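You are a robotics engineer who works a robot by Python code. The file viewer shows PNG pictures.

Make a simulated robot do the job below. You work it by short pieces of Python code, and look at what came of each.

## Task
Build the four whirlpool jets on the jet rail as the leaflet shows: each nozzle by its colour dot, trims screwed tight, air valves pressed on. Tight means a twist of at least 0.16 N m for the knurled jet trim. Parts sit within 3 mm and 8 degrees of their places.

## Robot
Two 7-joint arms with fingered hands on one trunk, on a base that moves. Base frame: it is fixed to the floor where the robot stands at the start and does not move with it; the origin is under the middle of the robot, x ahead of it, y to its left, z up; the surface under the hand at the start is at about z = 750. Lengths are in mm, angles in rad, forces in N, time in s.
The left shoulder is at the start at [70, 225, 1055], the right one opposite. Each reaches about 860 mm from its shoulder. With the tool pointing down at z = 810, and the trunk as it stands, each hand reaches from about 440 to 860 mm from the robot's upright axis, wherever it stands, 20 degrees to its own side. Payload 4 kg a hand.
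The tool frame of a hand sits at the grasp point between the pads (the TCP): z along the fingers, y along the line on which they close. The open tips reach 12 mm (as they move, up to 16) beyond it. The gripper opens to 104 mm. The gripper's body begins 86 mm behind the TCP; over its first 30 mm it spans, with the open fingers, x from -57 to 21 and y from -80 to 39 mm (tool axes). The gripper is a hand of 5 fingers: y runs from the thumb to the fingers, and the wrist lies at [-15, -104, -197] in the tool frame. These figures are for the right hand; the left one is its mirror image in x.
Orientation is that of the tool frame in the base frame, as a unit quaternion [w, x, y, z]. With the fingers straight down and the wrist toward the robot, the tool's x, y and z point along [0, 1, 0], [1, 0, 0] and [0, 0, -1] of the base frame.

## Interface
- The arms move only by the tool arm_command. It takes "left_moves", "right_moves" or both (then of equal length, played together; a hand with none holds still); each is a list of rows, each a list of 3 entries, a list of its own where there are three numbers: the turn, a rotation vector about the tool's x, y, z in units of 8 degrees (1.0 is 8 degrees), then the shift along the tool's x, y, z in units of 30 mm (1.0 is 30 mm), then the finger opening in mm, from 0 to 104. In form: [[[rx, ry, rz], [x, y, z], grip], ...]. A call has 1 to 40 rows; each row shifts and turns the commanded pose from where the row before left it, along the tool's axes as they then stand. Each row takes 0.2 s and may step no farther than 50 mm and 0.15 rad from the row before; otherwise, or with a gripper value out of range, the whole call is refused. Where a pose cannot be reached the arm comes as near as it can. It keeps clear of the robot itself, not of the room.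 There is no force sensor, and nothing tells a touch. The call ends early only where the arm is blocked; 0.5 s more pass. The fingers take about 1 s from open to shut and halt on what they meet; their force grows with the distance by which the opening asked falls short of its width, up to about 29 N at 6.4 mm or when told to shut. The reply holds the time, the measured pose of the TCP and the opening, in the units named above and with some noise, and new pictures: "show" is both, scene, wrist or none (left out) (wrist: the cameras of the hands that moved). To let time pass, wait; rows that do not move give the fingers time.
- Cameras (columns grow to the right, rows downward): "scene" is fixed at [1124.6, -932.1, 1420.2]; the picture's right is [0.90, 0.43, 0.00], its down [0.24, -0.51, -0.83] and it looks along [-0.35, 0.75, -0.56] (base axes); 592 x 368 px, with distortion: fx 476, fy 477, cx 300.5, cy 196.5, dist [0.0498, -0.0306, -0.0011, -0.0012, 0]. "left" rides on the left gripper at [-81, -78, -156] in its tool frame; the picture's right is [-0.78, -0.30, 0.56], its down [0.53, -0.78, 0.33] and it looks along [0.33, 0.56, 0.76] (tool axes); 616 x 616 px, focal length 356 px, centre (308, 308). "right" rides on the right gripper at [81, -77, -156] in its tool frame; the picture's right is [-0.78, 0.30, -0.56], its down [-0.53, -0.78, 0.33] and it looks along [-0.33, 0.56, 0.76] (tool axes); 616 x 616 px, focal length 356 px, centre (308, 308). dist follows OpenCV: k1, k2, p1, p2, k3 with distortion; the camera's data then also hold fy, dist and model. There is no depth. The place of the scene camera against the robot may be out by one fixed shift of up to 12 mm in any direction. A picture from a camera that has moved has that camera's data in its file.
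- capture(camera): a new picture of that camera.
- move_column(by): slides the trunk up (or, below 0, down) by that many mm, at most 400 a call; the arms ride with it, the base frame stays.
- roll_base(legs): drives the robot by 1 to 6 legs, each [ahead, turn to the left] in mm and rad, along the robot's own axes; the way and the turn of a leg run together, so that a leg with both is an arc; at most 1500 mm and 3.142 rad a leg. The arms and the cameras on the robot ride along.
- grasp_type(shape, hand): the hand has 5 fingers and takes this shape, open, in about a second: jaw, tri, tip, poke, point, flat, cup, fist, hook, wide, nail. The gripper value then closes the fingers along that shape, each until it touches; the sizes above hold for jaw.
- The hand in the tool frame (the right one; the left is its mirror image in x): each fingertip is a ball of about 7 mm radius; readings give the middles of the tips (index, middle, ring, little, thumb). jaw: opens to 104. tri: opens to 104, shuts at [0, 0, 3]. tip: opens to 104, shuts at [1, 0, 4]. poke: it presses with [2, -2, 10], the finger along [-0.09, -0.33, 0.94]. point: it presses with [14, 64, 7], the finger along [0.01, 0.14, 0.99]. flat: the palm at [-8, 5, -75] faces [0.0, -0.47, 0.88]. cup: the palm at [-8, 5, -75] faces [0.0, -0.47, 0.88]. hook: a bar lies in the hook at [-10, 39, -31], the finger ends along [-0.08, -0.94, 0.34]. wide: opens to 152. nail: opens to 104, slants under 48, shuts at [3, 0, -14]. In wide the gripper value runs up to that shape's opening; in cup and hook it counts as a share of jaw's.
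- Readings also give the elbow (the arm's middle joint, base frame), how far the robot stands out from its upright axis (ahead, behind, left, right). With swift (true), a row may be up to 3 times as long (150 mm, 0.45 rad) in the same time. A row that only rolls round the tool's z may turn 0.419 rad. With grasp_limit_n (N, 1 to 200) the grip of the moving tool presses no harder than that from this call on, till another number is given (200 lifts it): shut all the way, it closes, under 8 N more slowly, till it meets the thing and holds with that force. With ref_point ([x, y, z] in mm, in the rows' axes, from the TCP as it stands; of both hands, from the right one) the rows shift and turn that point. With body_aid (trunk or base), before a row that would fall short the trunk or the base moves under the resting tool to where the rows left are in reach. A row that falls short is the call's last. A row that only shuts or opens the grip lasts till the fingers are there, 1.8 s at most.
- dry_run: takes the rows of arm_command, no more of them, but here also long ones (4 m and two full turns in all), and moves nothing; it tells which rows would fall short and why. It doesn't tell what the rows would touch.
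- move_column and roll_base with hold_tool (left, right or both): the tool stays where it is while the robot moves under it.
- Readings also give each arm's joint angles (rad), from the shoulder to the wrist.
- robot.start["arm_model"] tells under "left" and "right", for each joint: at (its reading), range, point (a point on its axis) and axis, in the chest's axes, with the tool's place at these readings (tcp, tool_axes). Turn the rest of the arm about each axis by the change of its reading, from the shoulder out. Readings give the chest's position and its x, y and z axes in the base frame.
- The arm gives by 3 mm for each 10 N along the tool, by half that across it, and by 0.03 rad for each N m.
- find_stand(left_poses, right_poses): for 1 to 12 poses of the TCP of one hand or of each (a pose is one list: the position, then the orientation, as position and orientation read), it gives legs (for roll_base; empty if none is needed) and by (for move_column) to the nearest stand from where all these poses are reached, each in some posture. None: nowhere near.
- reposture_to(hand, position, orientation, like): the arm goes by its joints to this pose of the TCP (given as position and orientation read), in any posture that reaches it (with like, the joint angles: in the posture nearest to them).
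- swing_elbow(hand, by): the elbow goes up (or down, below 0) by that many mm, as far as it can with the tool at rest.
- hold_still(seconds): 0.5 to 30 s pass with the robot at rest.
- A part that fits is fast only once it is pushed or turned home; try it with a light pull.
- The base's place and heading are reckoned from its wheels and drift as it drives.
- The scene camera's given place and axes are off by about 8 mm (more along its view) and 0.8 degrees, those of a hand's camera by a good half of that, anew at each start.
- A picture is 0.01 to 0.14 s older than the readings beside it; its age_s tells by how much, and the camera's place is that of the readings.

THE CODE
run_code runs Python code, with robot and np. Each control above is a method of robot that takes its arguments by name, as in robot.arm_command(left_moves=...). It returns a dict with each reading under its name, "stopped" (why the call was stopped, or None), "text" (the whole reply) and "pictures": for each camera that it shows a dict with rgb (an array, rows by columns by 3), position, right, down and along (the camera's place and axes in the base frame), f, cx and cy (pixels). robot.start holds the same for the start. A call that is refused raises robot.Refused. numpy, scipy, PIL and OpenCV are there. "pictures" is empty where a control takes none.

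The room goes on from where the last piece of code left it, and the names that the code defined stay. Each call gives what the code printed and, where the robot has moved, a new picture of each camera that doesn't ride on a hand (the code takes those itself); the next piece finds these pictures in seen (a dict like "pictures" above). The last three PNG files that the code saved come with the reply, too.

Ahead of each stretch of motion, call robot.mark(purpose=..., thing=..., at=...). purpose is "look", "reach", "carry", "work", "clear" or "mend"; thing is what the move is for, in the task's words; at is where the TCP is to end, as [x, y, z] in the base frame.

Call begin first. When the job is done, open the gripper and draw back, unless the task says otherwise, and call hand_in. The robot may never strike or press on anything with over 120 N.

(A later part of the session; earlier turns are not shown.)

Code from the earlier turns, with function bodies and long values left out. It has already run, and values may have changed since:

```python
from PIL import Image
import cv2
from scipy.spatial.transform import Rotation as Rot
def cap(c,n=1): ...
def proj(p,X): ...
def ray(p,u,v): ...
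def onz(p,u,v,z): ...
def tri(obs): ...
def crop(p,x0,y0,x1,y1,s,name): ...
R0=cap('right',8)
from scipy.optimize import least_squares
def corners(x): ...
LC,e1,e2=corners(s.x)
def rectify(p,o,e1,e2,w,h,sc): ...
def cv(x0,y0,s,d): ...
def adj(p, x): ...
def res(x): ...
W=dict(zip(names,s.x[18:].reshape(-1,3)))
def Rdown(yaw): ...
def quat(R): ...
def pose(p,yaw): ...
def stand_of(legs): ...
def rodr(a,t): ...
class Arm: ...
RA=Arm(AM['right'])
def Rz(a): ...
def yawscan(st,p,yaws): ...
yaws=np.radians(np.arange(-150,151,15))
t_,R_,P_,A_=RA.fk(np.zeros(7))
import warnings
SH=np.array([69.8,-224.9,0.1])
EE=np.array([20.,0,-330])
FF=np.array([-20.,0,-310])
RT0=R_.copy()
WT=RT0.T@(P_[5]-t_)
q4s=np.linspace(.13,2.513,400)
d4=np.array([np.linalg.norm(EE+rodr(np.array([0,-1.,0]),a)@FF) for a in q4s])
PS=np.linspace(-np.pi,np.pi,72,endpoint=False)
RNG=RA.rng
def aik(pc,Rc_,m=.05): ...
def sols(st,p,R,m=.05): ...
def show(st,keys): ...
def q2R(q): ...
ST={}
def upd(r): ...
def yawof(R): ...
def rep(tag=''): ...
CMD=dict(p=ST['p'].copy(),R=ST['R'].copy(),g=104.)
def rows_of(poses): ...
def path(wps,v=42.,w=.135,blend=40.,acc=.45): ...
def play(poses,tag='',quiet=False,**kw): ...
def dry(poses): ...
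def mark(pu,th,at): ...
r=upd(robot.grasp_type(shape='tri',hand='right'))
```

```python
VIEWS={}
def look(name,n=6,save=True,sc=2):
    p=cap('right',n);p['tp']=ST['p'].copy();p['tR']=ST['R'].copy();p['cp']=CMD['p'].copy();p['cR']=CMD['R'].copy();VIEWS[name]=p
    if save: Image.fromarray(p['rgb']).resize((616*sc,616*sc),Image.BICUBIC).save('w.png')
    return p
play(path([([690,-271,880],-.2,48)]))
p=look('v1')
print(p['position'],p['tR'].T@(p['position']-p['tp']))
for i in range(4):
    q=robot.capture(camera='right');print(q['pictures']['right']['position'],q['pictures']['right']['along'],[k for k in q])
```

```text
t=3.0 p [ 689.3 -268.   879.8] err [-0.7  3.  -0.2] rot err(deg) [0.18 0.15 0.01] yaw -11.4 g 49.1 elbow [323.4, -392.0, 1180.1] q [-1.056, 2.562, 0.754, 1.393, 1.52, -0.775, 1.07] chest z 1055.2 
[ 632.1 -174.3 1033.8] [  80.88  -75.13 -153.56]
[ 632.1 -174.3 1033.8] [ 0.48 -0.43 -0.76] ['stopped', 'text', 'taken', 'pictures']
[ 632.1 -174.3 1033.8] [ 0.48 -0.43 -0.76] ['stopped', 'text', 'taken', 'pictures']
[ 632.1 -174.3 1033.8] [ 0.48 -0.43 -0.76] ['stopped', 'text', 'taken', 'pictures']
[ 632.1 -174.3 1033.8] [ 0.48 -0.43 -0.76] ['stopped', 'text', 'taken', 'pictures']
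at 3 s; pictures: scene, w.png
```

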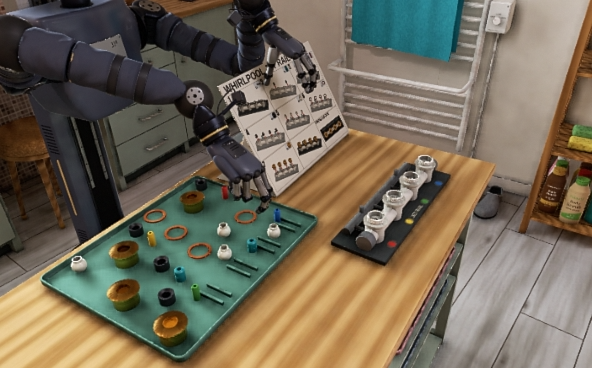

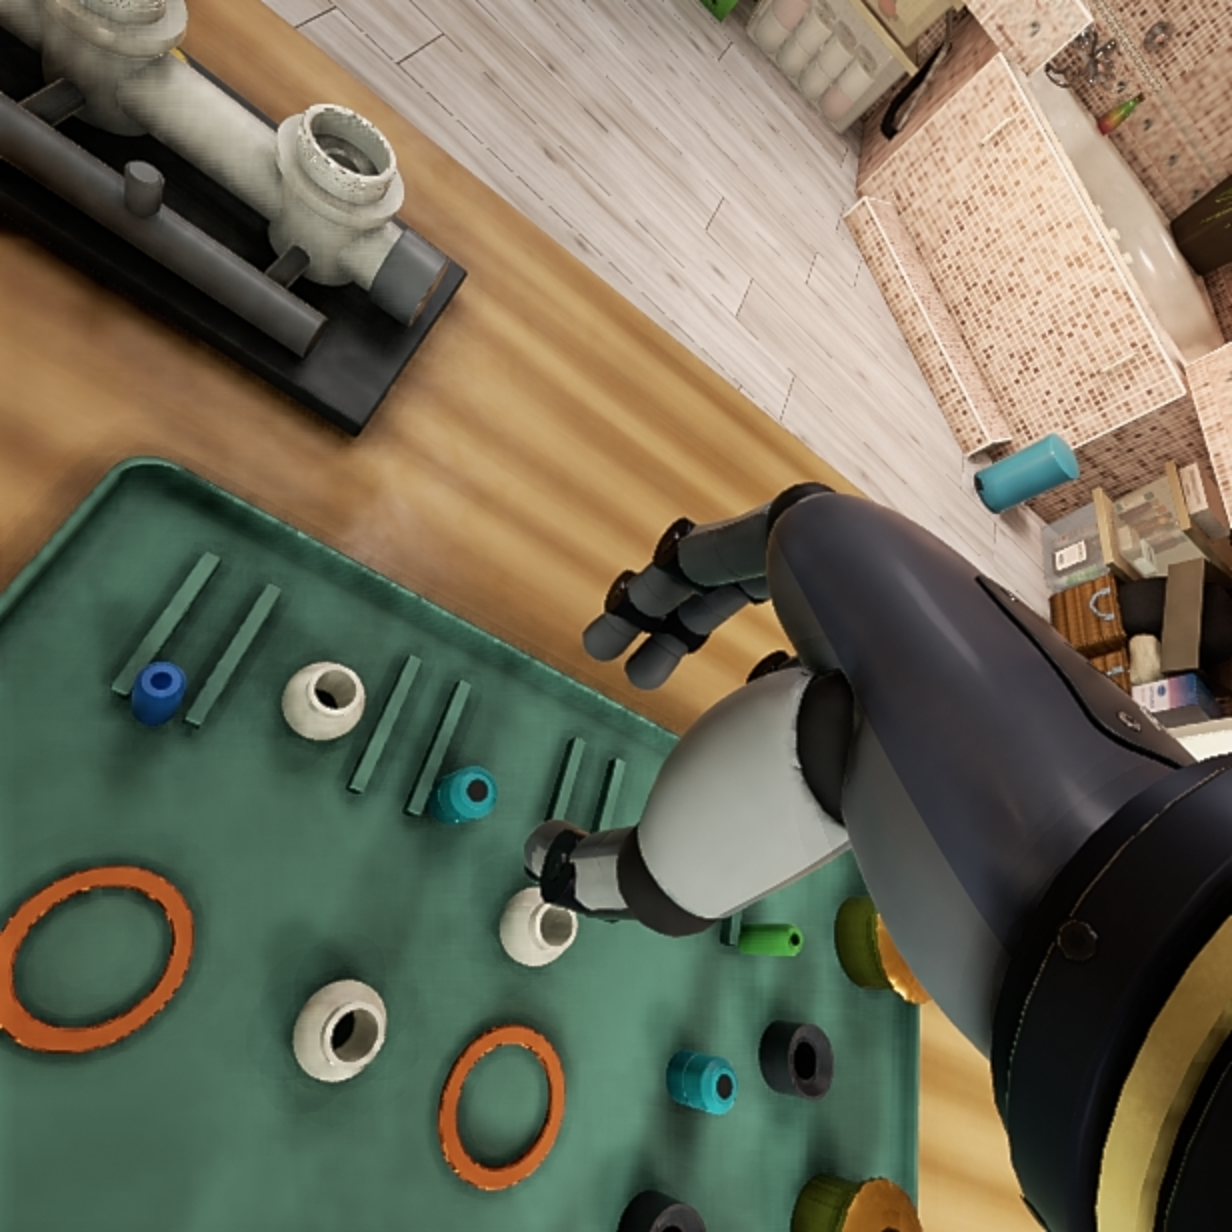

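```python
uu,vv=np.meshgrid(np.linspace(0,1,22),np.linspace(0,1,16))
LEAF=(LC[0]+uu[...,None]*(LC[1]-LC[0])+vv[...,None]*(LC[3]-LC[0])).reshape(-1,3)
def segd(P,a,b):
    d=b-a;t=np.clip((P-a)@d/(d@d),0,1);return np.linalg.norm(P-a-t[:,None]*d,axis=1).min()
CAMT=np.array([81.,-77,-156])
def clear(st,p,R,el):
    x,y,h,z=st;B=Rz(h);sh=B@SH+[x,y,z];wr=p+R@WT
    c=min(segd(LEAF,sh,el)-58,segd(LEAF,el,wr)-52,segd(LEAF,wr,p+R@[-15,-15,-90])-50,segd(LEAF,p+R@CAMT,p+R@[50,-90,-170])-32,segd(LEAF,p+R@[-15,20,-70],p+R@[0,30,0])-35)
    return c
def torso(st,p,R,el):
    x,y,h,z=st;B=Rz(h);wr=p+R@WT
    def bd(P):
        c=(P-[x,y,z])@B;return np.linalg.norm(np.maximum(np.abs(c-[20,0,-90])-[120,150,190],0))
    return min(bd(el)-55,bd((el+wr)/2)-50,bd(wr)-50,bd(p+R@CAMT)-30)
def show2(st,keys):
    print(st,'shoulder',np.array(st[:2])+(Rz(st[2])@[70,-225,0])[:2])
    for k in keys:
        s_=''
        for yw in yaws:
            p=W[k]+[0,0,20 if k[0]=='J' else -5];R=Rdown(yw)
            Q,E=sols(st,p,R);n=0
            for q,e in zip(Q,E):
                if q[1]<1.5 and e[2]>900 and abs(q[2])<2.2 and clear(st,p,R,e)>30 and torso(st,p,R,e)>10:n+=1
            s_+=('|' if abs(yw)<.01 else '')+(str(min(9,(n+1)//2)) if n else '.')
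        print('  %6s'%k,s_)
for st in [(103,53,.95,1200),(103,53,.95,1270),(103,53,.8,1220)]:
    show2(st,['J1','J4','b4','t4','t3','green','s1','red','r4','s2','t1','r1','blue','yellow','r3'])
```

```text
(103, 53, 0.95, 1200) shoulder [326.74 -20.94]
      J1 ...9999999|99999......
      J4 .......999|99999......
      b4 6763233445|77774343221
      t4 .999999999|9..........
      t3 9999987788|8889.......
   green 9999999999|99999......
      s1 ........22|2..1234555.
     red ..........|344........
      r4 1243211111|..133343332
      s2 13433...11|11235432122
      t1 1.........|..334565553
      r1 311.......|.5666676555
    blue 3335564466|67899998688
  yellow 2275543322|23665432222
      r3 1246444322|22366544433
(103, 53, 0.95, 1270) shoulder [326.74 -20.94]
      J1 ....999999|99999......
      J4 ........99|9999.......
      b4 9996545556|99997899546
      t4 ..99999999|...........
      t3 9999999999|999........
   green 9999999999|999........
      s1 .......943|4333333455.
     red ..........|323........
      r4 2455544321|.1355666643
      s2 9643332223|22349876542
      t1 2.......11|13333366553
      r1 413.......|.7999999999
    blue 3369986578|99999999999
  yellow 7997532334|46887676533
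      r3 4995444444|44699887765
(103, 53, 0.8, 1220) shoulder [313.17 -53.54]
      J1 ....999999|99999......
      J4 ........99|9999.......
      b4 9996433346|8886545432.
      t4 .999999999|99.........
      t3 9999999999|999999....9
   green 9999999999|99999......
      s1 .......995|3212334655.
     red ..........|455........
      r4 11543231..|.2223455432
      s2 4364332111|22355444332
      t1 2.......22|33445876533
      r1 621.......|.8988998999
    blue 3236787678|99999999999
  yellow 1278665443|45776554432
      r3 .247765333|33577666543
at 3 s; pictures: none, as the robot has not moved
```

```python
mark('reach','air valve',[690,-271,880])
r=upd(robot.move_column(by=160,hold_tool='right'));rep();print(r['left_position'],r['left_elbow'],r['stopped'])
```

```text
t=4.2 p [ 690.1 -269.4  879.1] err [ 0.1  1.6 -0.9] rot err(deg) [0.09 0.07 0.01] yaw -11.4 g 47.7 elbow [336.1, -394.6, 1209.4] q [-1.154, 2.56, 0.757, 1.389, 1.403, -0.721, 1.164] chest z 1103.8 
[604.0, 89.3, 1033.1] [381.3, 265.9, 999.6] None
at 4 s; pictures: scene
```

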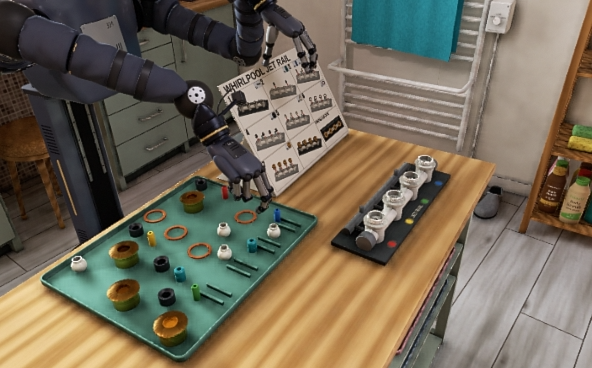

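```python
r=upd(robot.move_column(by=105));CMD['p']=CMD['p']+[0,0,105-0.5];rep();print(r['left_position'],r['left_elbow'],r['stopped'])
look('v2',save=False)
r=upd(robot.roll_base(legs=[[118,0.95]],hold_tool='right'));rep();print(r['text'])
look('v3')
```

```text
t=6.1 p [ 691.4 -268.6  983.2] err [ 1.4  2.4 -1.3] rot err(deg) [0.09 0.07 0.01] yaw -11.4 g 47.7 elbow [333.7, -396.3, 1308.5] q [-1.152, 2.559, 0.759, 1.389, 1.407, -0.723, 1.159] chest z 1207.0 
[604.5, 89.0, 1139.4] [378.7, 271.8, 1101.8] None
 t=9.9 p [ 690.4 -266.4  984.3] err [ 0.4  4.6 -0.2] rot err(deg) [ 0.02  0.16 -0.15] yaw -11.6 g 47.7 elbow [360.4, -452.4, 1271.3] q [-0.696, 1.84, 0.459, 1.874, 1.052, -0.976, 1.265] chest z 1209.9 
time: 9.9
left_position: [579.8, 294.2, 1138.7]
left_orientation: [-0.001, 0.578, 0.816, -0.002]
left_grip_width: 103.5
left_shape: jaw
left_fingertips: [[-6.1, 57.6, 3.4], [11.2, 59.3, 4.1], [27.9, 60.0, -0.2], [43.3, 57.3, -19.1], [0.2, -59.3, 2.9]]
left_joint angles: [1.185, 0.168, -0.565, 1.649, 0.456, -2.011, 0.637]
left_elbow: [310.0, 388.8, 1101.8]
right_position: [690.4, -266.4, 984.3]
right_orientation: [-0.001, 0.775, 0.632, -0.001]
right_grip_width: 47.7
right_shape: tri
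right_fingertips: [[9.3, 30.6, 4.2], [-9.0, 30.5, 4.0], [-24.5, -6.2, -56.1], [-37.2, -8.0, -62.2], [-0.4, -32.5, 3.5]]
right_joint angles: [-0.696, 1.84, 0.459, 1.874, 1.052, -0.976, 1.265]
right_elbow: [360.4, -452.4, 1271.3]
trunk travel left (down, up): [-705.0, 235.0]
robot x, y, heading: [38.8, 4.7, 0.343]
stands out: [680.0, 270.0, 339.0, 613.0]
chest position: [41.1, 6.6, 1209.9]
chest axes: [[0.9422, 0.335, -0.0003], [-0.335, 0.9422, 0.0], [0.0003, 0.0001, 1.0]]
cut short: leg 1
at 10 s; pictures: scene, w.png
```

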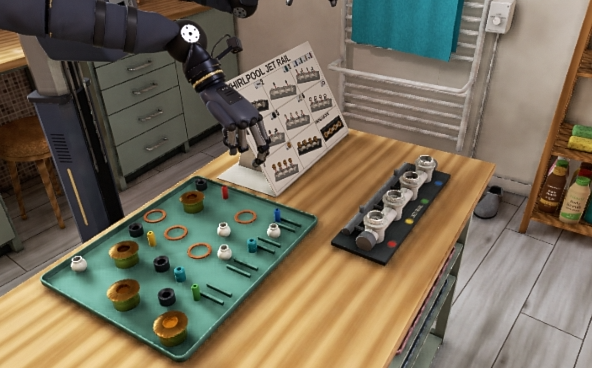

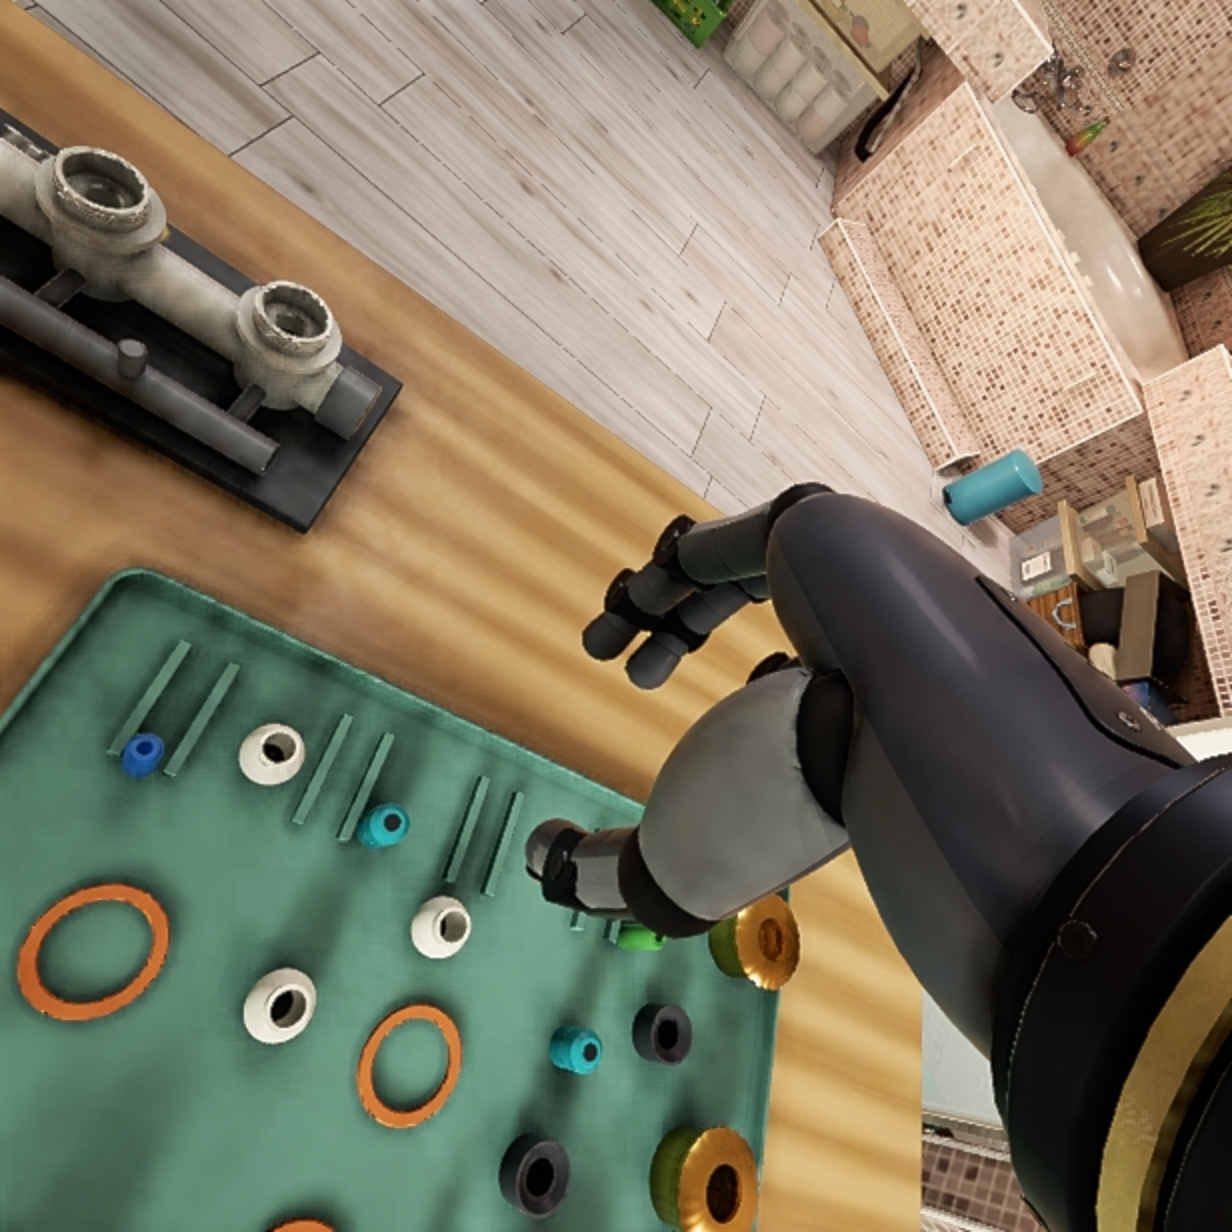

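```python
def stand():
    r=ST['r'];c=r['chest position'];a=np.array(r['chest axes']);return (c[0],c[1],np.arctan2(a[0][1],a[0][0]),c[2])
def fkw(q,st):
    t,R,P,A=RA.fk(np.array(q));B=Rz(st[2]);o=np.array([st[0],st[1],st[3]]);return B@t+o,B@R,B@P[3]+o
st=stand();q0=np.array(ST['r']['right_joint angles']);print(st,fkw(q0,st)[0])
for tgt in [[690,-271,900],[690,-271,984]]:
  Q,E=sols(st,tgt,Rdown(-.2))
  for q,e in zip(Q,E):
    if q[1]<1.5 and abs(q[2])<2.2 and e[1]<-300:
        T=[fkw(q0+(q-q0)*t,st) for t in np.linspace(0,1,15)];P=np.array([t[0] for t in T])
        print(q,e.round(),'min',P.min(0).round(),'max',P.max(0).round(),'clr %.0f'%min(clear(st,*t) for t in T))
```

```text
(41.1, 6.6, np.float64(0.34161130295543507), 1209.9) [ 690.84 -266.75  985.88]
[ 1.68  1.37 -2.06  1.81  0.82 -0.93  1.33] [ 367. -456. 1210.] min [ 660. -358.  890.] max [ 691. -267.  986.] clr 153
[ 1.34  1.39 -1.66  1.81  0.81 -0.98  1.27] [ 361. -459. 1190.] min [ 665. -358.  897.] max [ 691. -267.  986.] clr 154
[ 0.97  1.38 -1.24  1.81  0.79 -1.03  1.21] [ 355. -461. 1170.] min [ 670. -354.  900.] max [ 691. -267.  986.] clr 154
[ 0.68  1.35 -0.9   1.81  0.76 -1.08  1.15] [ 349. -461. 1150.] min [ 673. -351.  900.] max [ 691. -267.  986.] clr 154
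[ 0.48  1.3  -0.65  1.81  0.74 -1.13  1.1 ] [ 344. -459. 1130.] min [ 675. -349.  900.] max [ 691. -267.  986.] clr 154
[ 0.36  1.25 -0.48  1.81  0.71 -1.18  1.04] [ 339. -455. 1110.] min [ 676. -349.  900.] max [ 691. -267.  986.] clr 154
[ 0.28  1.19 -0.35  1.81  0.68 -1.22  0.98] [ 335. -450. 1091.] min [ 676. -351.  900.] max [ 691. -267.  986.] clr 154
[ 0.23  1.12 -0.25  1.81  0.65 -1.27  0.92] [ 331. -443. 1071.] min [ 676. -353.  900.] max [ 691. -267.  986.] clr 154
[ 0.2   1.06 -0.17  1.81  0.61 -1.31  0.86] [ 328. -434. 1053.] min [ 676. -356.  900.] max [ 691. -267.  987.] clr 154
[ 0.19  0.99 -0.1   1.81  0.58 -1.35  0.8 ] [ 325. -423. 1035.] min [ 676. -360.  900.] max [ 691. -267.  987.] clr 154
[ 0.18  0.93 -0.03  1.81  0.54 -1.39  0.74] [ 323. -411. 1018.] min [ 676. -363.  900.] max [ 691. -267.  988.] clr 154
[ 0.18  0.86  0.02  1.81  0.5  -1.42  0.68] [ 321. -398. 1002.] min [ 676. -367.  900.] max [ 691. -267.  989.] clr 154
[ 0.18  0.79  0.08  1.81  0.45 -1.45  0.61] [ 320. -384.  987.] min [ 676. -372.  900.] max [ 692. -267.  990.] clr 154
[ 0.19  0.73  0.13  1.81  0.41 -1.48  0.55] [ 319. -368.  973.] min [ 676. -376.  900.] max [ 692. -267.  991.] clr 154
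[ 0.21  0.66  0.17  1.81  0.36 -1.51  0.48] [ 319. -351.  961.] min [ 677. -381.  900.] max [ 693. -267.  993.] clr 154
[ 0.22  0.59  0.22  1.81  0.31 -1.53  0.42] [ 320. -333.  950.] min [ 677. -386.  900.] max [ 693. -267.  994.] clr 154
[ 0.24  0.53  0.27  1.81  0.27 -1.55  0.35] [ 321. -315.  941.] min [ 678. -391.  900.] max [ 694. -267.  996.] clr 154
[ 1.94  1.42 -2.07  1.87  0.99 -1.11  1.16] [ 352. -465. 1225.] min [ 662. -353.  955.] max [ 691. -267.  994.] clr 192
[ 1.46  1.44 -1.54  1.87  0.96 -1.17  1.11] [ 350. -467. 1204.] min [ 668. -350.  968.] max [ 691. -267.  996.] clr 192
[ 0.99  1.42 -1.02  1.87  0.93 -1.23  1.07] [ 348. -466. 1182.] min [ 673. -343.  976.] max [ 691. -267.  996.] clr 192
[ 0.69  1.37 -0.67  1.87  0.9  -1.28  1.02] [ 347. -464. 1161.] min [ 675. -340.  979.] max [ 691. -267.  996.] clr 192
[ 0.53  1.32 -0.46  1.87  0.86 -1.34  0.97] [ 347. -460. 1140.] min [ 677. -339.  980.] max [ 691. -267.  997.] clr 192
[ 0.44  1.25 -0.31  1.87  0.82 -1.39  0.93] [ 346. -454. 1119.] min [ 677. -341.  980.] max [ 691. -267.  997.] clr 192
[ 0.39  1.19 -0.21  1.87  0.78 -1.44  0.87] [ 346. -447. 1099.] min [ 677. -344.  980.] max [ 691. -267.  998.] clr 192
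[ 0.36  1.12 -0.13  1.87  0.73 -1.49  0.82] [ 347. -437. 1080.] min [ 677. -347.  980.] max [ 691. -267.  998.] clr 192
[ 0.34  1.05 -0.06  1.87  0.69 -1.54  0.77] [ 348. -427. 1062.] min [ 676. -351.  979.] max [ 691. -267.  999.] clr 192
[ 0.34  0.98 -0.01  1.87  0.64 -1.58  0.71] [ 349. -414. 1044.] min [ 676. -356.  979.] max [ 691. -267. 1001.] clr 192
[ 0.34  0.92  0.05  1.87  0.59 -1.63  0.65] [ 351. -400. 1028.] min [ 676. -360.  978.] max [ 691. -267. 1002.] clr 192
[ 0.35  0.85  0.1   1.87  0.54 -1.67  0.59] [ 353. -385. 1013.] min [ 676. -365.  978.] max [ 692. -267. 1003.] clr 192
[ 0.36  0.78  0.14  1.87  0.48 -1.7   0.53] [ 355. -369.  999.] min [ 677. -370.  978.] max [ 692. -267. 1005.] clr 192
[ 0.38  0.71  0.19  1.87  0.42 -1.73  0.46] [ 358. -352.  987.] min [ 677. -376.  977.] max [ 693. -267. 1007.] clr 192
[ 0.39  0.65  0.23  1.87  0.36 -1.76  0.39] [ 361. -333.  977.] min [ 678. -381.  977.] max [ 693. -267. 1010.] clr 192
[ 0.41  0.58  0.27  1.87  0.3  -1.78  0.32] [ 364. -314.  968.] min [ 679. -387.  977.] max [ 694. -267. 1013.] clr 192
at 10 s; pictures: none, as the robot has not moved
```

```python
mark('reach','air valve',[690,-271,890])
r=upd(robot.reposture_to(hand='right',position=[690,-271,890],orientation=[float(v) for v in quat(Rdown(-.2))],like=[0.28,1.19,-0.35,1.81,0.68,-1.22,0.98]))
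CMD.update(p=np.array([690,-271,890.]),R=Rdown(-.2));rep()
look('v4',save=False)
r=upd(robot.roll_base(legs=[[80,0.607]],hold_tool='right'));rep();print(r['text'])
look('v5')
```

```text
t=12.3 p [ 690.  -271.   890.1] err [0.  0.  0.1] rot err(deg) [-0.16  0.02 -0.15] yaw -11.6 g 47.7 elbow [336.8, -447.0, 1083.9] q [0.267, 1.166, -0.342, 1.803, 0.654, -1.22, 0.977] chest z 1209.4 
 t=13.9 p [ 689.  -270.1  890.6] err [-1.   0.9  0.6] rot err(deg) [-0.02 -0.16  0.42] yaw -11.0 g 47.7 elbow [347.5, -457.9, 1148.9] q [-0.049, 1.401, -0.201, 1.878, 0.73, -1.058, 1.162] chest z 1209.3 
time: 13.9
left_position: [566.1, 334.1, 1139.6]
left_orientation: [-0.002, 0.548, 0.837, -0.002]
left_grip_width: 103.5
left_shape: jaw
left_fingertips: [[-6.1, 57.6, 3.4], [11.2, 59.3, 4.1], [27.9, 60.0, -0.2], [43.3, 57.3, -19.1], [0.2, -59.3, 2.9]]
left_joint angles: [1.187, 0.169, -0.567, 1.649, 0.459, -2.011, 0.639]
left_elbow: [289.2, 411.3, 1101.0]
right_position: [689.0, -270.1, 890.6]
right_orientation: [0.001, 0.772, 0.636, 0.001]
right_grip_width: 47.7
right_shape: tri
right_fingertips: [[9.3, 30.6, 4.2], [-9.0, 30.5, 4.0], [-24.5, -6.2, -56.1], [-37.2, -8.0, -62.2], [-0.4, -32.5, 3.5]]
right_joint angles: [-0.049, 1.401, -0.201, 1.878, 0.73, -1.058, 1.162]
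right_elbow: [347.5, -457.9, 1148.9]
trunk travel left (down, up): [-704.0, 236.0]
robot x, y, heading: [49.6, 8.4, 0.41]
stands out: [680.0, 270.0, 339.0, 617.0]
chest position: [49.8, 10.4, 1209.3]
chest axes: [[0.9158, 0.4017, -0.0001], [-0.4017, 0.9158, 0.0], [0.0001, 0.0001, 1.0]]
cut short: leg 1
at 14 s; pictures: scene, w.png
```

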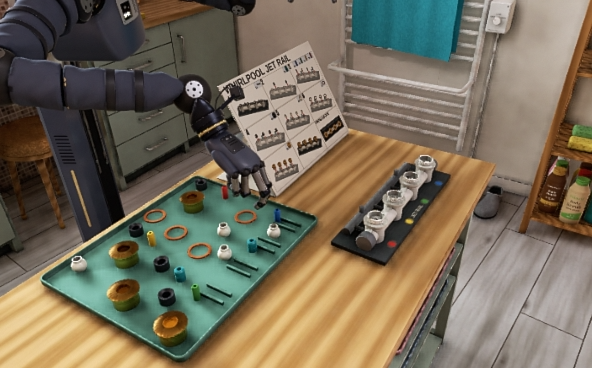

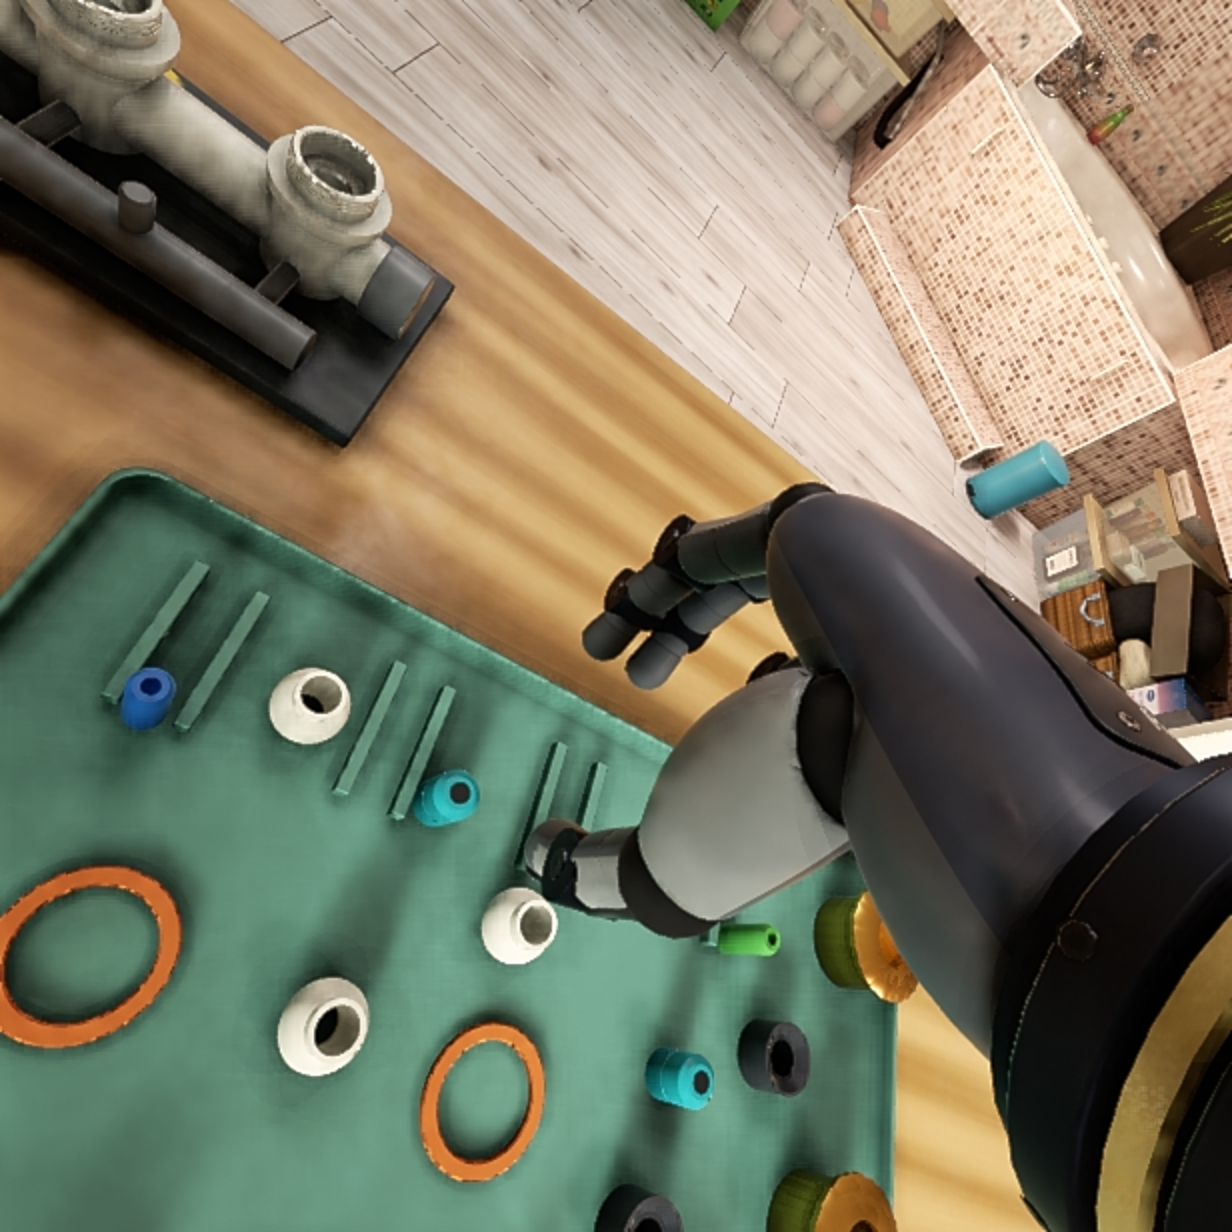

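```python
R0['tp']=np.array(robot.start['right_position']);R0['tR']=q2R(robot.start['right_orientation']);VIEWS['v0']=R0
for k in sorted(VIEWS):
    p=VIEWS[k];print(k,p['tR'].T@(p['position']-p['tp']),np.round(p['tR'].T@p['along']*1000),np.round(p['tR'].T@p['right']*1000))
p=VIEWS['v1']
crop(p,50,300,310,440,6,'a.png');crop(p,40,30,240,180,7,'b.png');crop(p,300,430,470,616,7,'c.png')
```

```text
v0 [  81.21  -76.29 -153.6 ] [-334.  555.  762.] [-777.  295. -556.]
v1 [  80.88  -75.13 -153.56] [-332.  557.  761.] [-775.  298. -557.]
v2 [  82.39  -75.55 -156.18] [-331.  557.  762.] [-776.  298. -556.]
v3 [  81.59  -77.64 -155.71] [-333.  557.  761.] [-775.  298. -557.]
v4 [  81.93  -76.59 -154.45] [-336.  555.  761.] [-777.  294. -557.]
v5 [  81.78  -76.22 -155.29] [-335.  556.  760.] [-776.  294. -557.]
at 14 s; pictures: a.png, b.png, c.png
```

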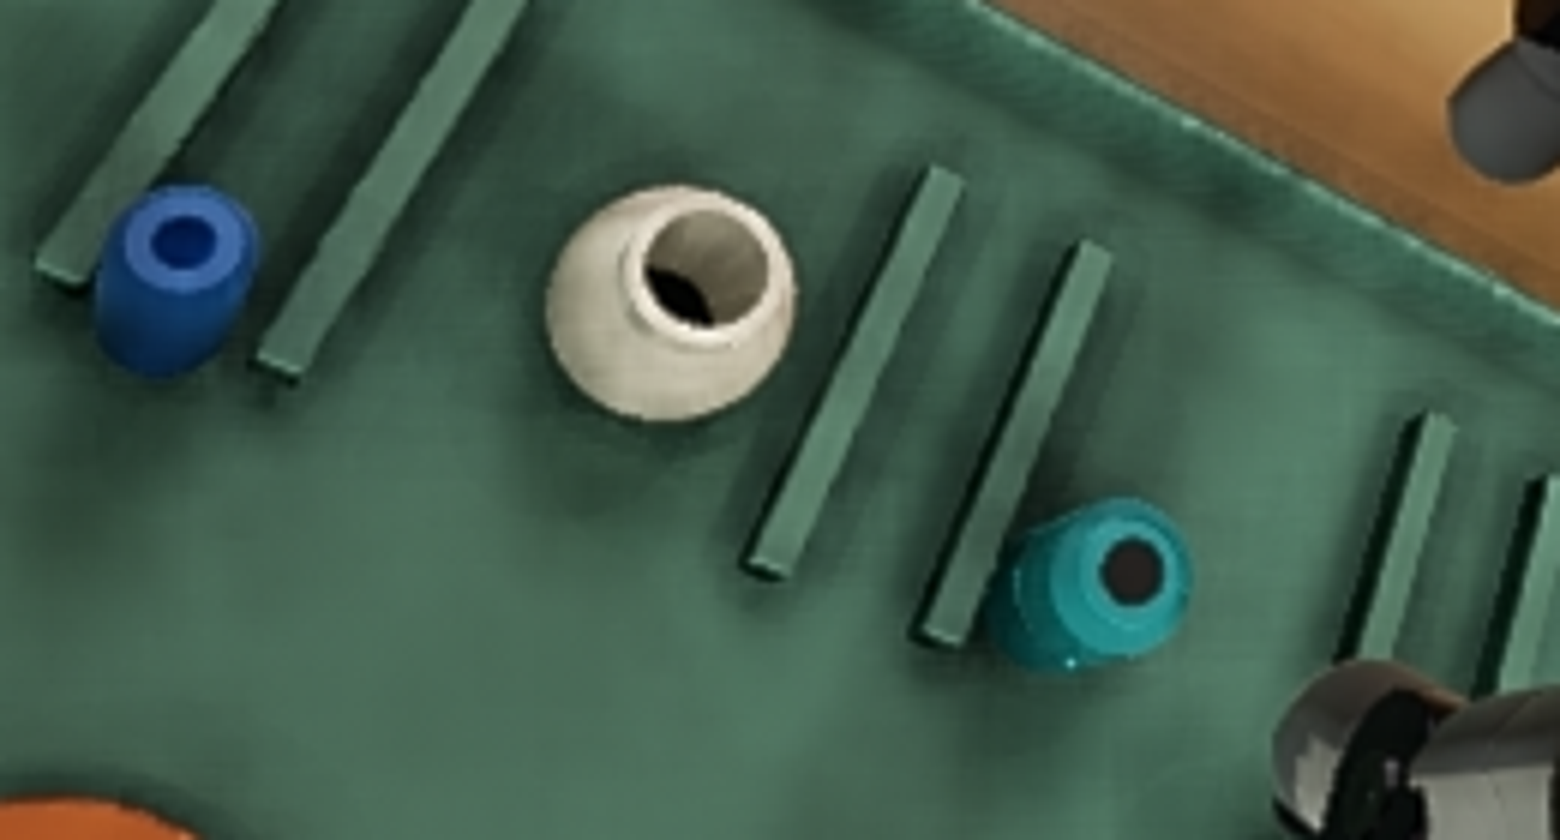

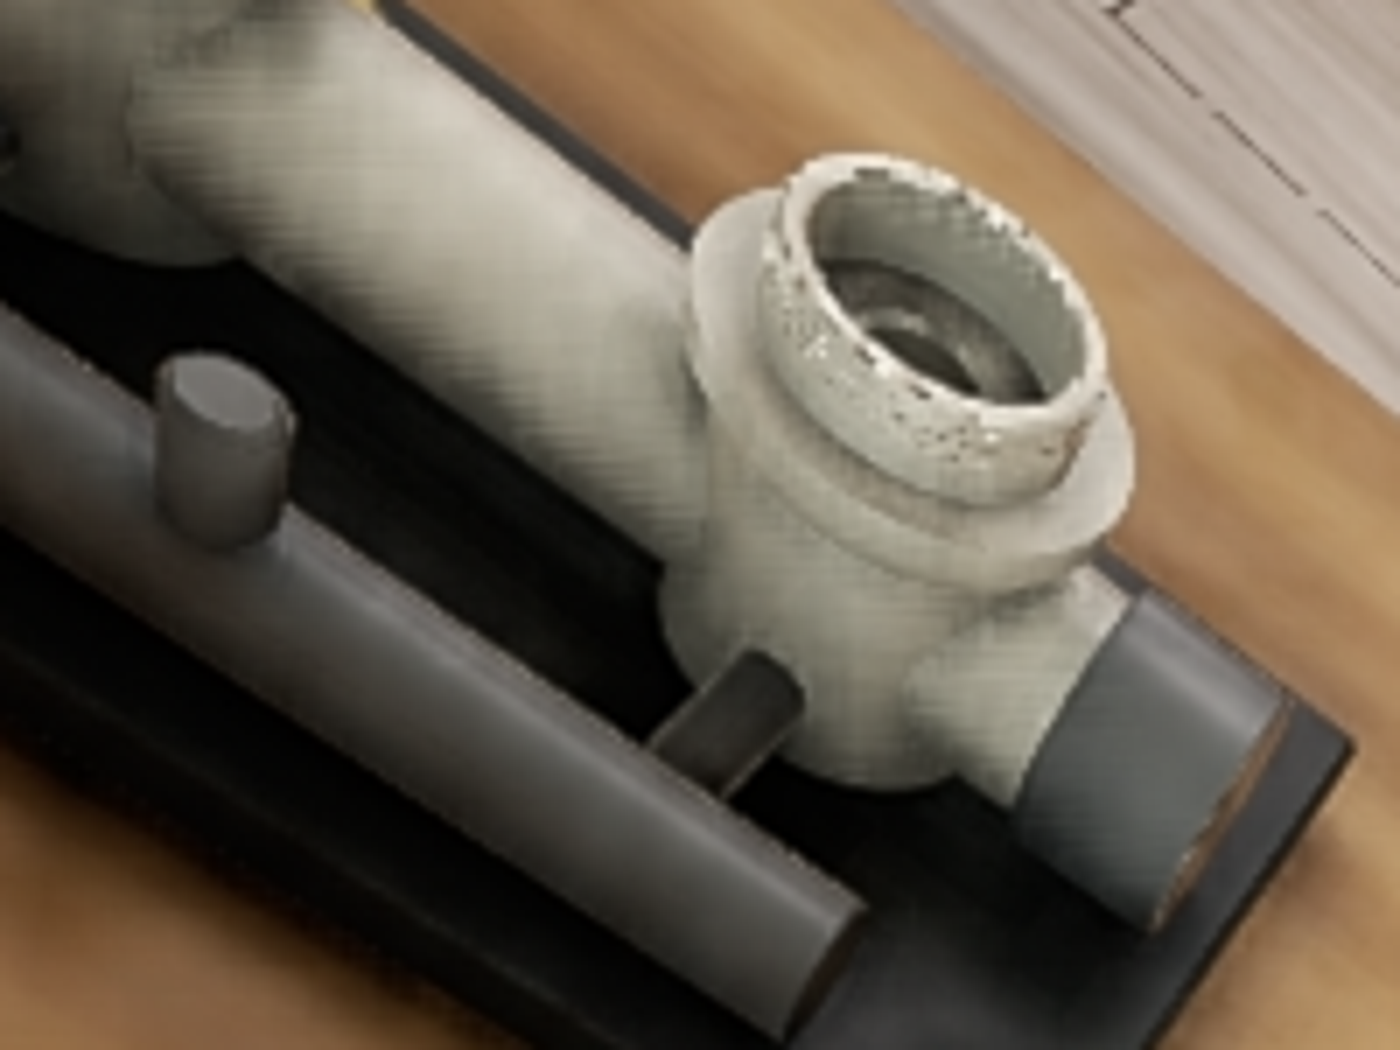

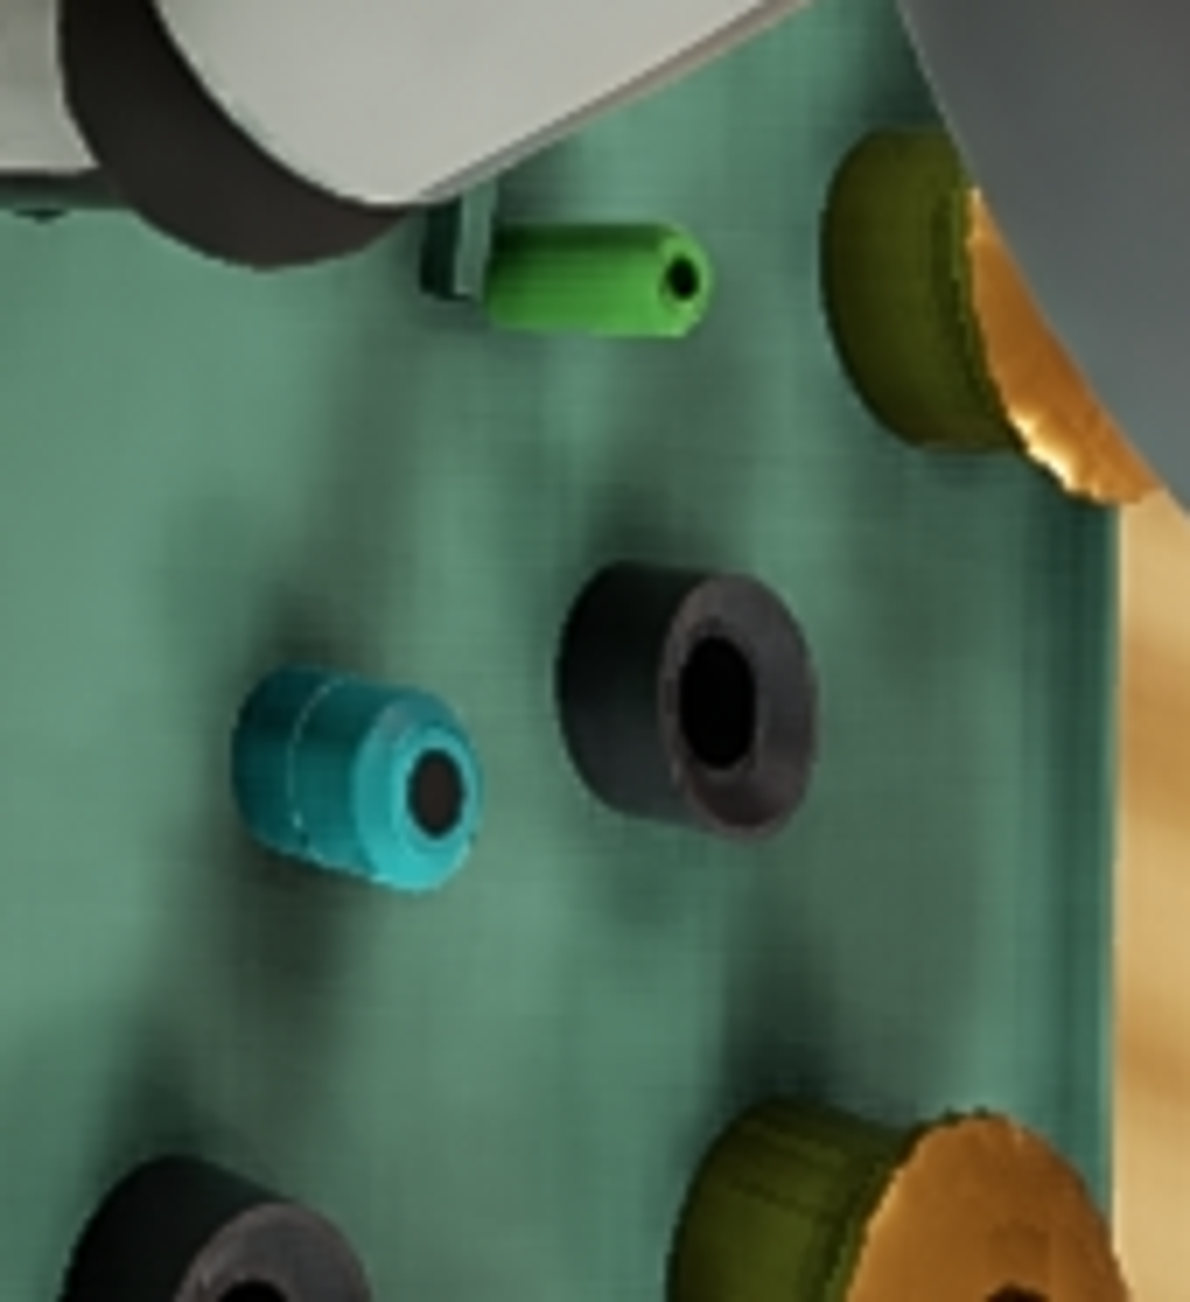

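```python
from scipy.ndimage import map_coordinates, gaussian_filter
def samp(im,uv):
    return np.stack([map_coordinates(im[...,c],[uv[...,1]-.5,uv[...,0]-.5],order=1,mode='nearest') for c in range(3)],-1)
def circ(c,r,n=48,a0=0,a1=2*np.pi,Rm=None):
    a=a0+(a1-a0)*(np.arange(n)+.5)/n;P=np.c_[r*np.cos(a),r*np.sin(a),0*a]
    if Rm is not None:P=P@Rm.T
    return np.array(c)+P
def edges(im,uv,nrm,rg,pol=0,wv=None):
    t=np.arange(-rg-1,rg+1.01,.25);S=samp(im,uv[:,None]+t[None,:,None]*nrm[:,None])
    G=S[:,4:]-S[:,:-4];tt=t[2:-2]
    if wv is not None: g=G@np.array(wv,float)
    elif pol: g=pol*G.sum(-1)/1.73
    else: g=np.linalg.norm(G,axis=-1)
    gw=g*np.exp(-.5*(tt/(rg*1.2))**2)
    i=np.clip(gw.argmax(1),3,len(tt)-4);k=np.arange(len(uv))
    idx=i[:,None]+np.arange(-3,4);gg=g[k[:,None],idx];ww=np.maximum(gg-.5*gg.max(1,keepdims=True),1e-6)
    return (tt[idx]*ww).sum(1)/ww.sum(1),g[k,i]
def normals(uv,uv2):
    d=uv2-uv;return d/np.linalg.norm(d,axis=1)[:,None]
def cnorm(p,c,r,n,a0,a1):
    uv=proj(p,circ(c,r,n,a0,a1));tg=proj(p,circ(c,r,n,a0+.01,a1+.01))-uv;nr=np.c_[tg[:,1],-tg[:,0]];nr/=np.linalg.norm(nr,axis=1)[:,None]
    return uv,nr*np.sign(((uv-proj(p,c))*nr).sum(1))[:,None]
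def fim(p):
    if 'fim' not in p: p['fim']=gaussian_filter(p['rgb'].astype(float),(.5,.5,0))
    return p['fim']
def fitc(p,c,r,pol=0,wv=None,search=4,freer=True,n=48,a0=0,a1=2*np.pi):
    """horizontal circle at height c[2]; pol=+1: brighter outside"""
    im=fim(p);c=np.array(c,float)
    if search:
        uv,nr=cnorm(p,c,r,n,a0,a1);sx=np.arange(-search,search+.1,.5);D=np.stack(np.meshgrid(sx,sx),-1).reshape(-1,1,2)
        G=samp(im,uv+D+.8*nr)-samp(im,uv+D-.8*nr)
        g=G@np.array(wv,float) if wv is not None else (pol*G.sum(-1) if pol else np.linalg.norm(G,axis=-1))
        sc=(np.sign(g)*np.sqrt(np.abs(g))).sum(1);u=proj(p,c)[0]+D[sc.argmax(),0];c=onz(p,*u,c[2])
    for rg in (1.75,1.25,1.25):
        uv,nr=cnorm(p,c,r,n,a0,a1);d,g=edges(im,uv,nr,rg,pol,wv);E=uv+d[:,None]*nr;w=np.sqrt(np.clip(g/np.percentile(g,60),0,1))
        f=lambda x:((proj(p,circ([x[0],x[1],c[2]],x[2] if freer else r,n,a0,a1))-E)*nr).sum(1)*w
        s=least_squares(f,[c[0],c[1],r],loss='cauchy',f_scale=.3);c[:2]=s.x[:2]
        if freer:r=s.x[2]
    return c,r,np.median(np.abs(s.fun))
def overlay(p,curves,box=None,s=6,name='o.png',ret=False):
    if box is None:
        U=np.vstack([proj(p,c) for c in curves]);box=[int(max(0,U[:,0].min()-25)),int(max(0,U[:,1].min()-25)),int(min(616,U[:,0].max()+25)),int(min(616,U[:,1].max()+25))]
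    x0,y0,x1,y1=box;im=cv2.resize(p['rgb'][y0:y1,x0:x1],None,fx=s,fy=s,interpolation=cv2.INTER_CUBIC)
    cols=[(255,0,0),(255,255,0),(255,0,255),(0,255,255),(0,255,0)]
    for i,c in enumerate(curves):
        for u in (proj(p,c)-[x0,y0])*s-.5: cv2.circle(im,(int(round(u[0])),int(round(u[1]))),1,cols[i%5],-1)
    if ret:return im
    Image.fromarray(im).save(name)
FE={'v':(3.9,dict(wv=[0,.7,.7])),'b':(6.5,dict(pol=1)),'r':(23.8,dict(wv=[-.8,.3,.3])),'J':(15,dict(pol=1)),'t':(12,dict(pol=1)),'P':(4.6,dict(pol=-1))}
def feat(k):
    if k in('blue',):return 2.9,dict(wv=[.5,.6,.6])
    if k in('green','yellow','red'):return 2.9,dict(pol=1)
    return FE[k[0]]
VIS={'v0':'blue b1 vA b2 b3 r1 r2 green vB r3 r4 yellow b4 t1 t2 J1 J2 P1','v1':'blue b1 vA b2 r1 r2 green vB J1 P1','v2':'blue b1 vA b2 b3 r1 r2 vB J1 J2 P1','v3':'blue b1 vA b2 b3 r1 r2 vB J1 J2 P1','v4':'blue b1 vA b2 b3 r1 r2 green vB J1 P1','v5':'blue b1 vA b2 b3 r1 r2 green vB J1 P1'}
HE=np.array([0.22/57.3,-0.01/57.3,-0.47/57.3,0.74,-1.16,-5.63])
OBS={};tiles=[]
for v in VIS:
    fim(VIEWS[v]);p=adj(VIEWS[v],HE);OBS[v]={};o=''
    for k in VIS[v].split():
        r,kw=feat(k);c,r2,e=fitc(p,W[k],r,search=7,**kw);OBS[v][k]=proj(p,c)[0];o+=' %s(%.1f,%.1f r%.2f e%.2f)'%(k,*(c-W[k])[:2],r2,e)
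    print(v,o)
```

```text
v0  blue(-0.3,-0.2 r2.47 e0.06) b1(-1.1,-0.7 r6.72 e0.11) vA(-0.6,-0.4 r4.19 e0.07) b2(-0.1,-0.5 r6.99 e0.05) b3(-0.4,-0.6 r6.68 e0.05) r1(0.7,-0.9 r25.30 e0.12) r2(0.8,-0.5 r25.27 e0.18) green(-0.5,-0.7 r2.43 e0.06) vB(-0.5,-0.3 r4.03 e0.09) r3(0.5,-0.8 r25.40 e0.17) r4(0.8,-0.9 r25.20 e0.10) yellow(-0.3,-0.2 r2.64 e0.05) b4(-0.6,0.1 r6.87 e0.07) t1(0.1,-0.4 r12.41 e0.12) t2(-0.1,-0.2 r12.33 e0.08) J1(0.5,-0.7 r15.37 e0.17) J2(0.1,-1.3 r15.28 e0.16) P1(1.8,-0.3 r5.42 e0.12)
v1  blue(2.3,-0.4 r2.81 e0.07) b1(2.2,-0.3 r7.02 e0.07) vA(2.4,-0.1 r4.24 e0.07) b2(3.9,-0.1 r7.07 e0.07) r1(3.0,-1.5 r25.05 e0.17) r2(3.4,-0.5 r25.20 e0.12) green(3.1,1.2 r2.56 e0.09) vB(3.3,1.1 r4.25 e0.08) J1(1.4,-0.7 r15.45 e0.18) P1(3.0,-0.5 r4.73 e0.15)
v2  blue(3.6,1.7 r2.80 e0.07) b1(3.6,1.3 r6.99 e0.08) vA(3.6,1.1 r4.21 e0.06) b2(4.4,1.1 r7.00 e0.09) b3(4.3,1.1 r6.96 e0.08) r1(3.4,0.6 r25.22 e0.13) r2(3.7,0.6 r25.36 e0.10) vB(3.7,1.0 r4.12 e0.07) J1(5.2,1.7 r15.69 e0.14) J2(4.7,1.4 r15.66 e0.15) P1(5.4,2.0 r4.96 e0.13)
v3  blue(0.7,1.0 r2.80 e0.06) b1(0.8,0.6 r6.97 e0.07) vA(0.8,0.4 r4.16 e0.08) b2(1.5,0.4 r6.99 e0.09) b3(1.5,0.5 r6.90 e0.08) r1(0.5,-0.1 r25.28 e0.09) r2(0.8,-0.2 r25.37 e0.12) vB(0.9,0.1 r4.11 e0.07) J1(1.9,1.0 r15.65 e0.15) J2(1.1,0.7 r15.57 e0.15) P1(2.2,1.4 r4.85 e0.14)
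v4  blue(1.2,0.2 r2.82 e0.05) b1(1.1,0.2 r7.01 e0.08) vA(1.2,0.2 r4.21 e0.07) b2(2.5,0.4 r7.05 e0.10) b3(2.0,0.8 r6.96 e0.07) r1(1.5,-0.6 r25.22 e0.14) r2(1.7,-0.2 r25.22 e0.16) green(1.6,0.9 r2.60 e0.05) vB(1.6,0.9 r4.20 e0.06) J1(1.2,-0.1 r15.60 e0.17) P1(2.4,0.0 r4.79 e0.07)
v5  blue(1.6,0.3 r2.83 e0.05) b1(1.6,0.1 r7.04 e0.09) vA(1.8,-0.0 r4.24 e0.06) b2(2.8,-0.0 r7.07 e0.08) b3(2.5,0.4 r6.99 e0.11) r1(1.7,-0.7 r25.31 e0.12) r2(2.1,-0.6 r25.28 e0.12) green(2.2,0.4 r2.58 e0.08) vB(2.2,0.3 r4.20 e0.08) J1(2.0,0.3 r15.48 e0.15) P1(3.3,0.7 r4.86 e0.11)
at 14 s; pictures: none, as the robot has not moved
```

```python
M0=np.mean([np.stack([p['tR'].T@p[k] for k in ['right','down','along']],1) for p in VIEWS.values()],0);U,_,Vt=np.linalg.svd(M0);M0=U@Vt
C0=np.mean([p['tR'].T@(p['position']-p['tp']) for p in VIEWS.values()],0);print(M0,C0)
def toolcam(p,he):
    q=dict(p);q.update(position=C0.copy(),right=M0[:,0],down=M0[:,1],along=M0[:,2]);return adj(q,he)
def sphere(p,c,r,n=40):
    c=np.array(c,float);d=c-p['position'];D=np.linalg.norm(d);d/=D;a=np.cross(d,[0,0,1.]);a/=np.linalg.norm(a);b=np.cross(d,a)
    return circ(c-d*r*r/D,r*np.sqrt(1-r*r/D/D),n,Rm=np.stack([a,b,d],1))
tips=[[9.3,30.6,4.2],[-9,30.5,4],[-.4,-32.5,3.5]]
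p=toolcam(VIEWS['v1'],np.zeros(6))
overlay(p,[sphere(p,t,7) for t in tips],box=[240,280,380,470],s=7,name='a.png')
p=toolcam(VIEWS['v0'],np.zeros(6))
overlay(p,[sphere(p,t,7) for t in robot.start['right_fingertips']],box=[225,250,400,520],s=5,name='b.png')
```

```text
[[-0.78 -0.54 -0.33]
 [ 0.3  -0.78  0.56]
 [-0.56  0.33  0.76]] [  81.63  -76.24 -154.8 ]
at 14 s; pictures: a.png, b.png
```

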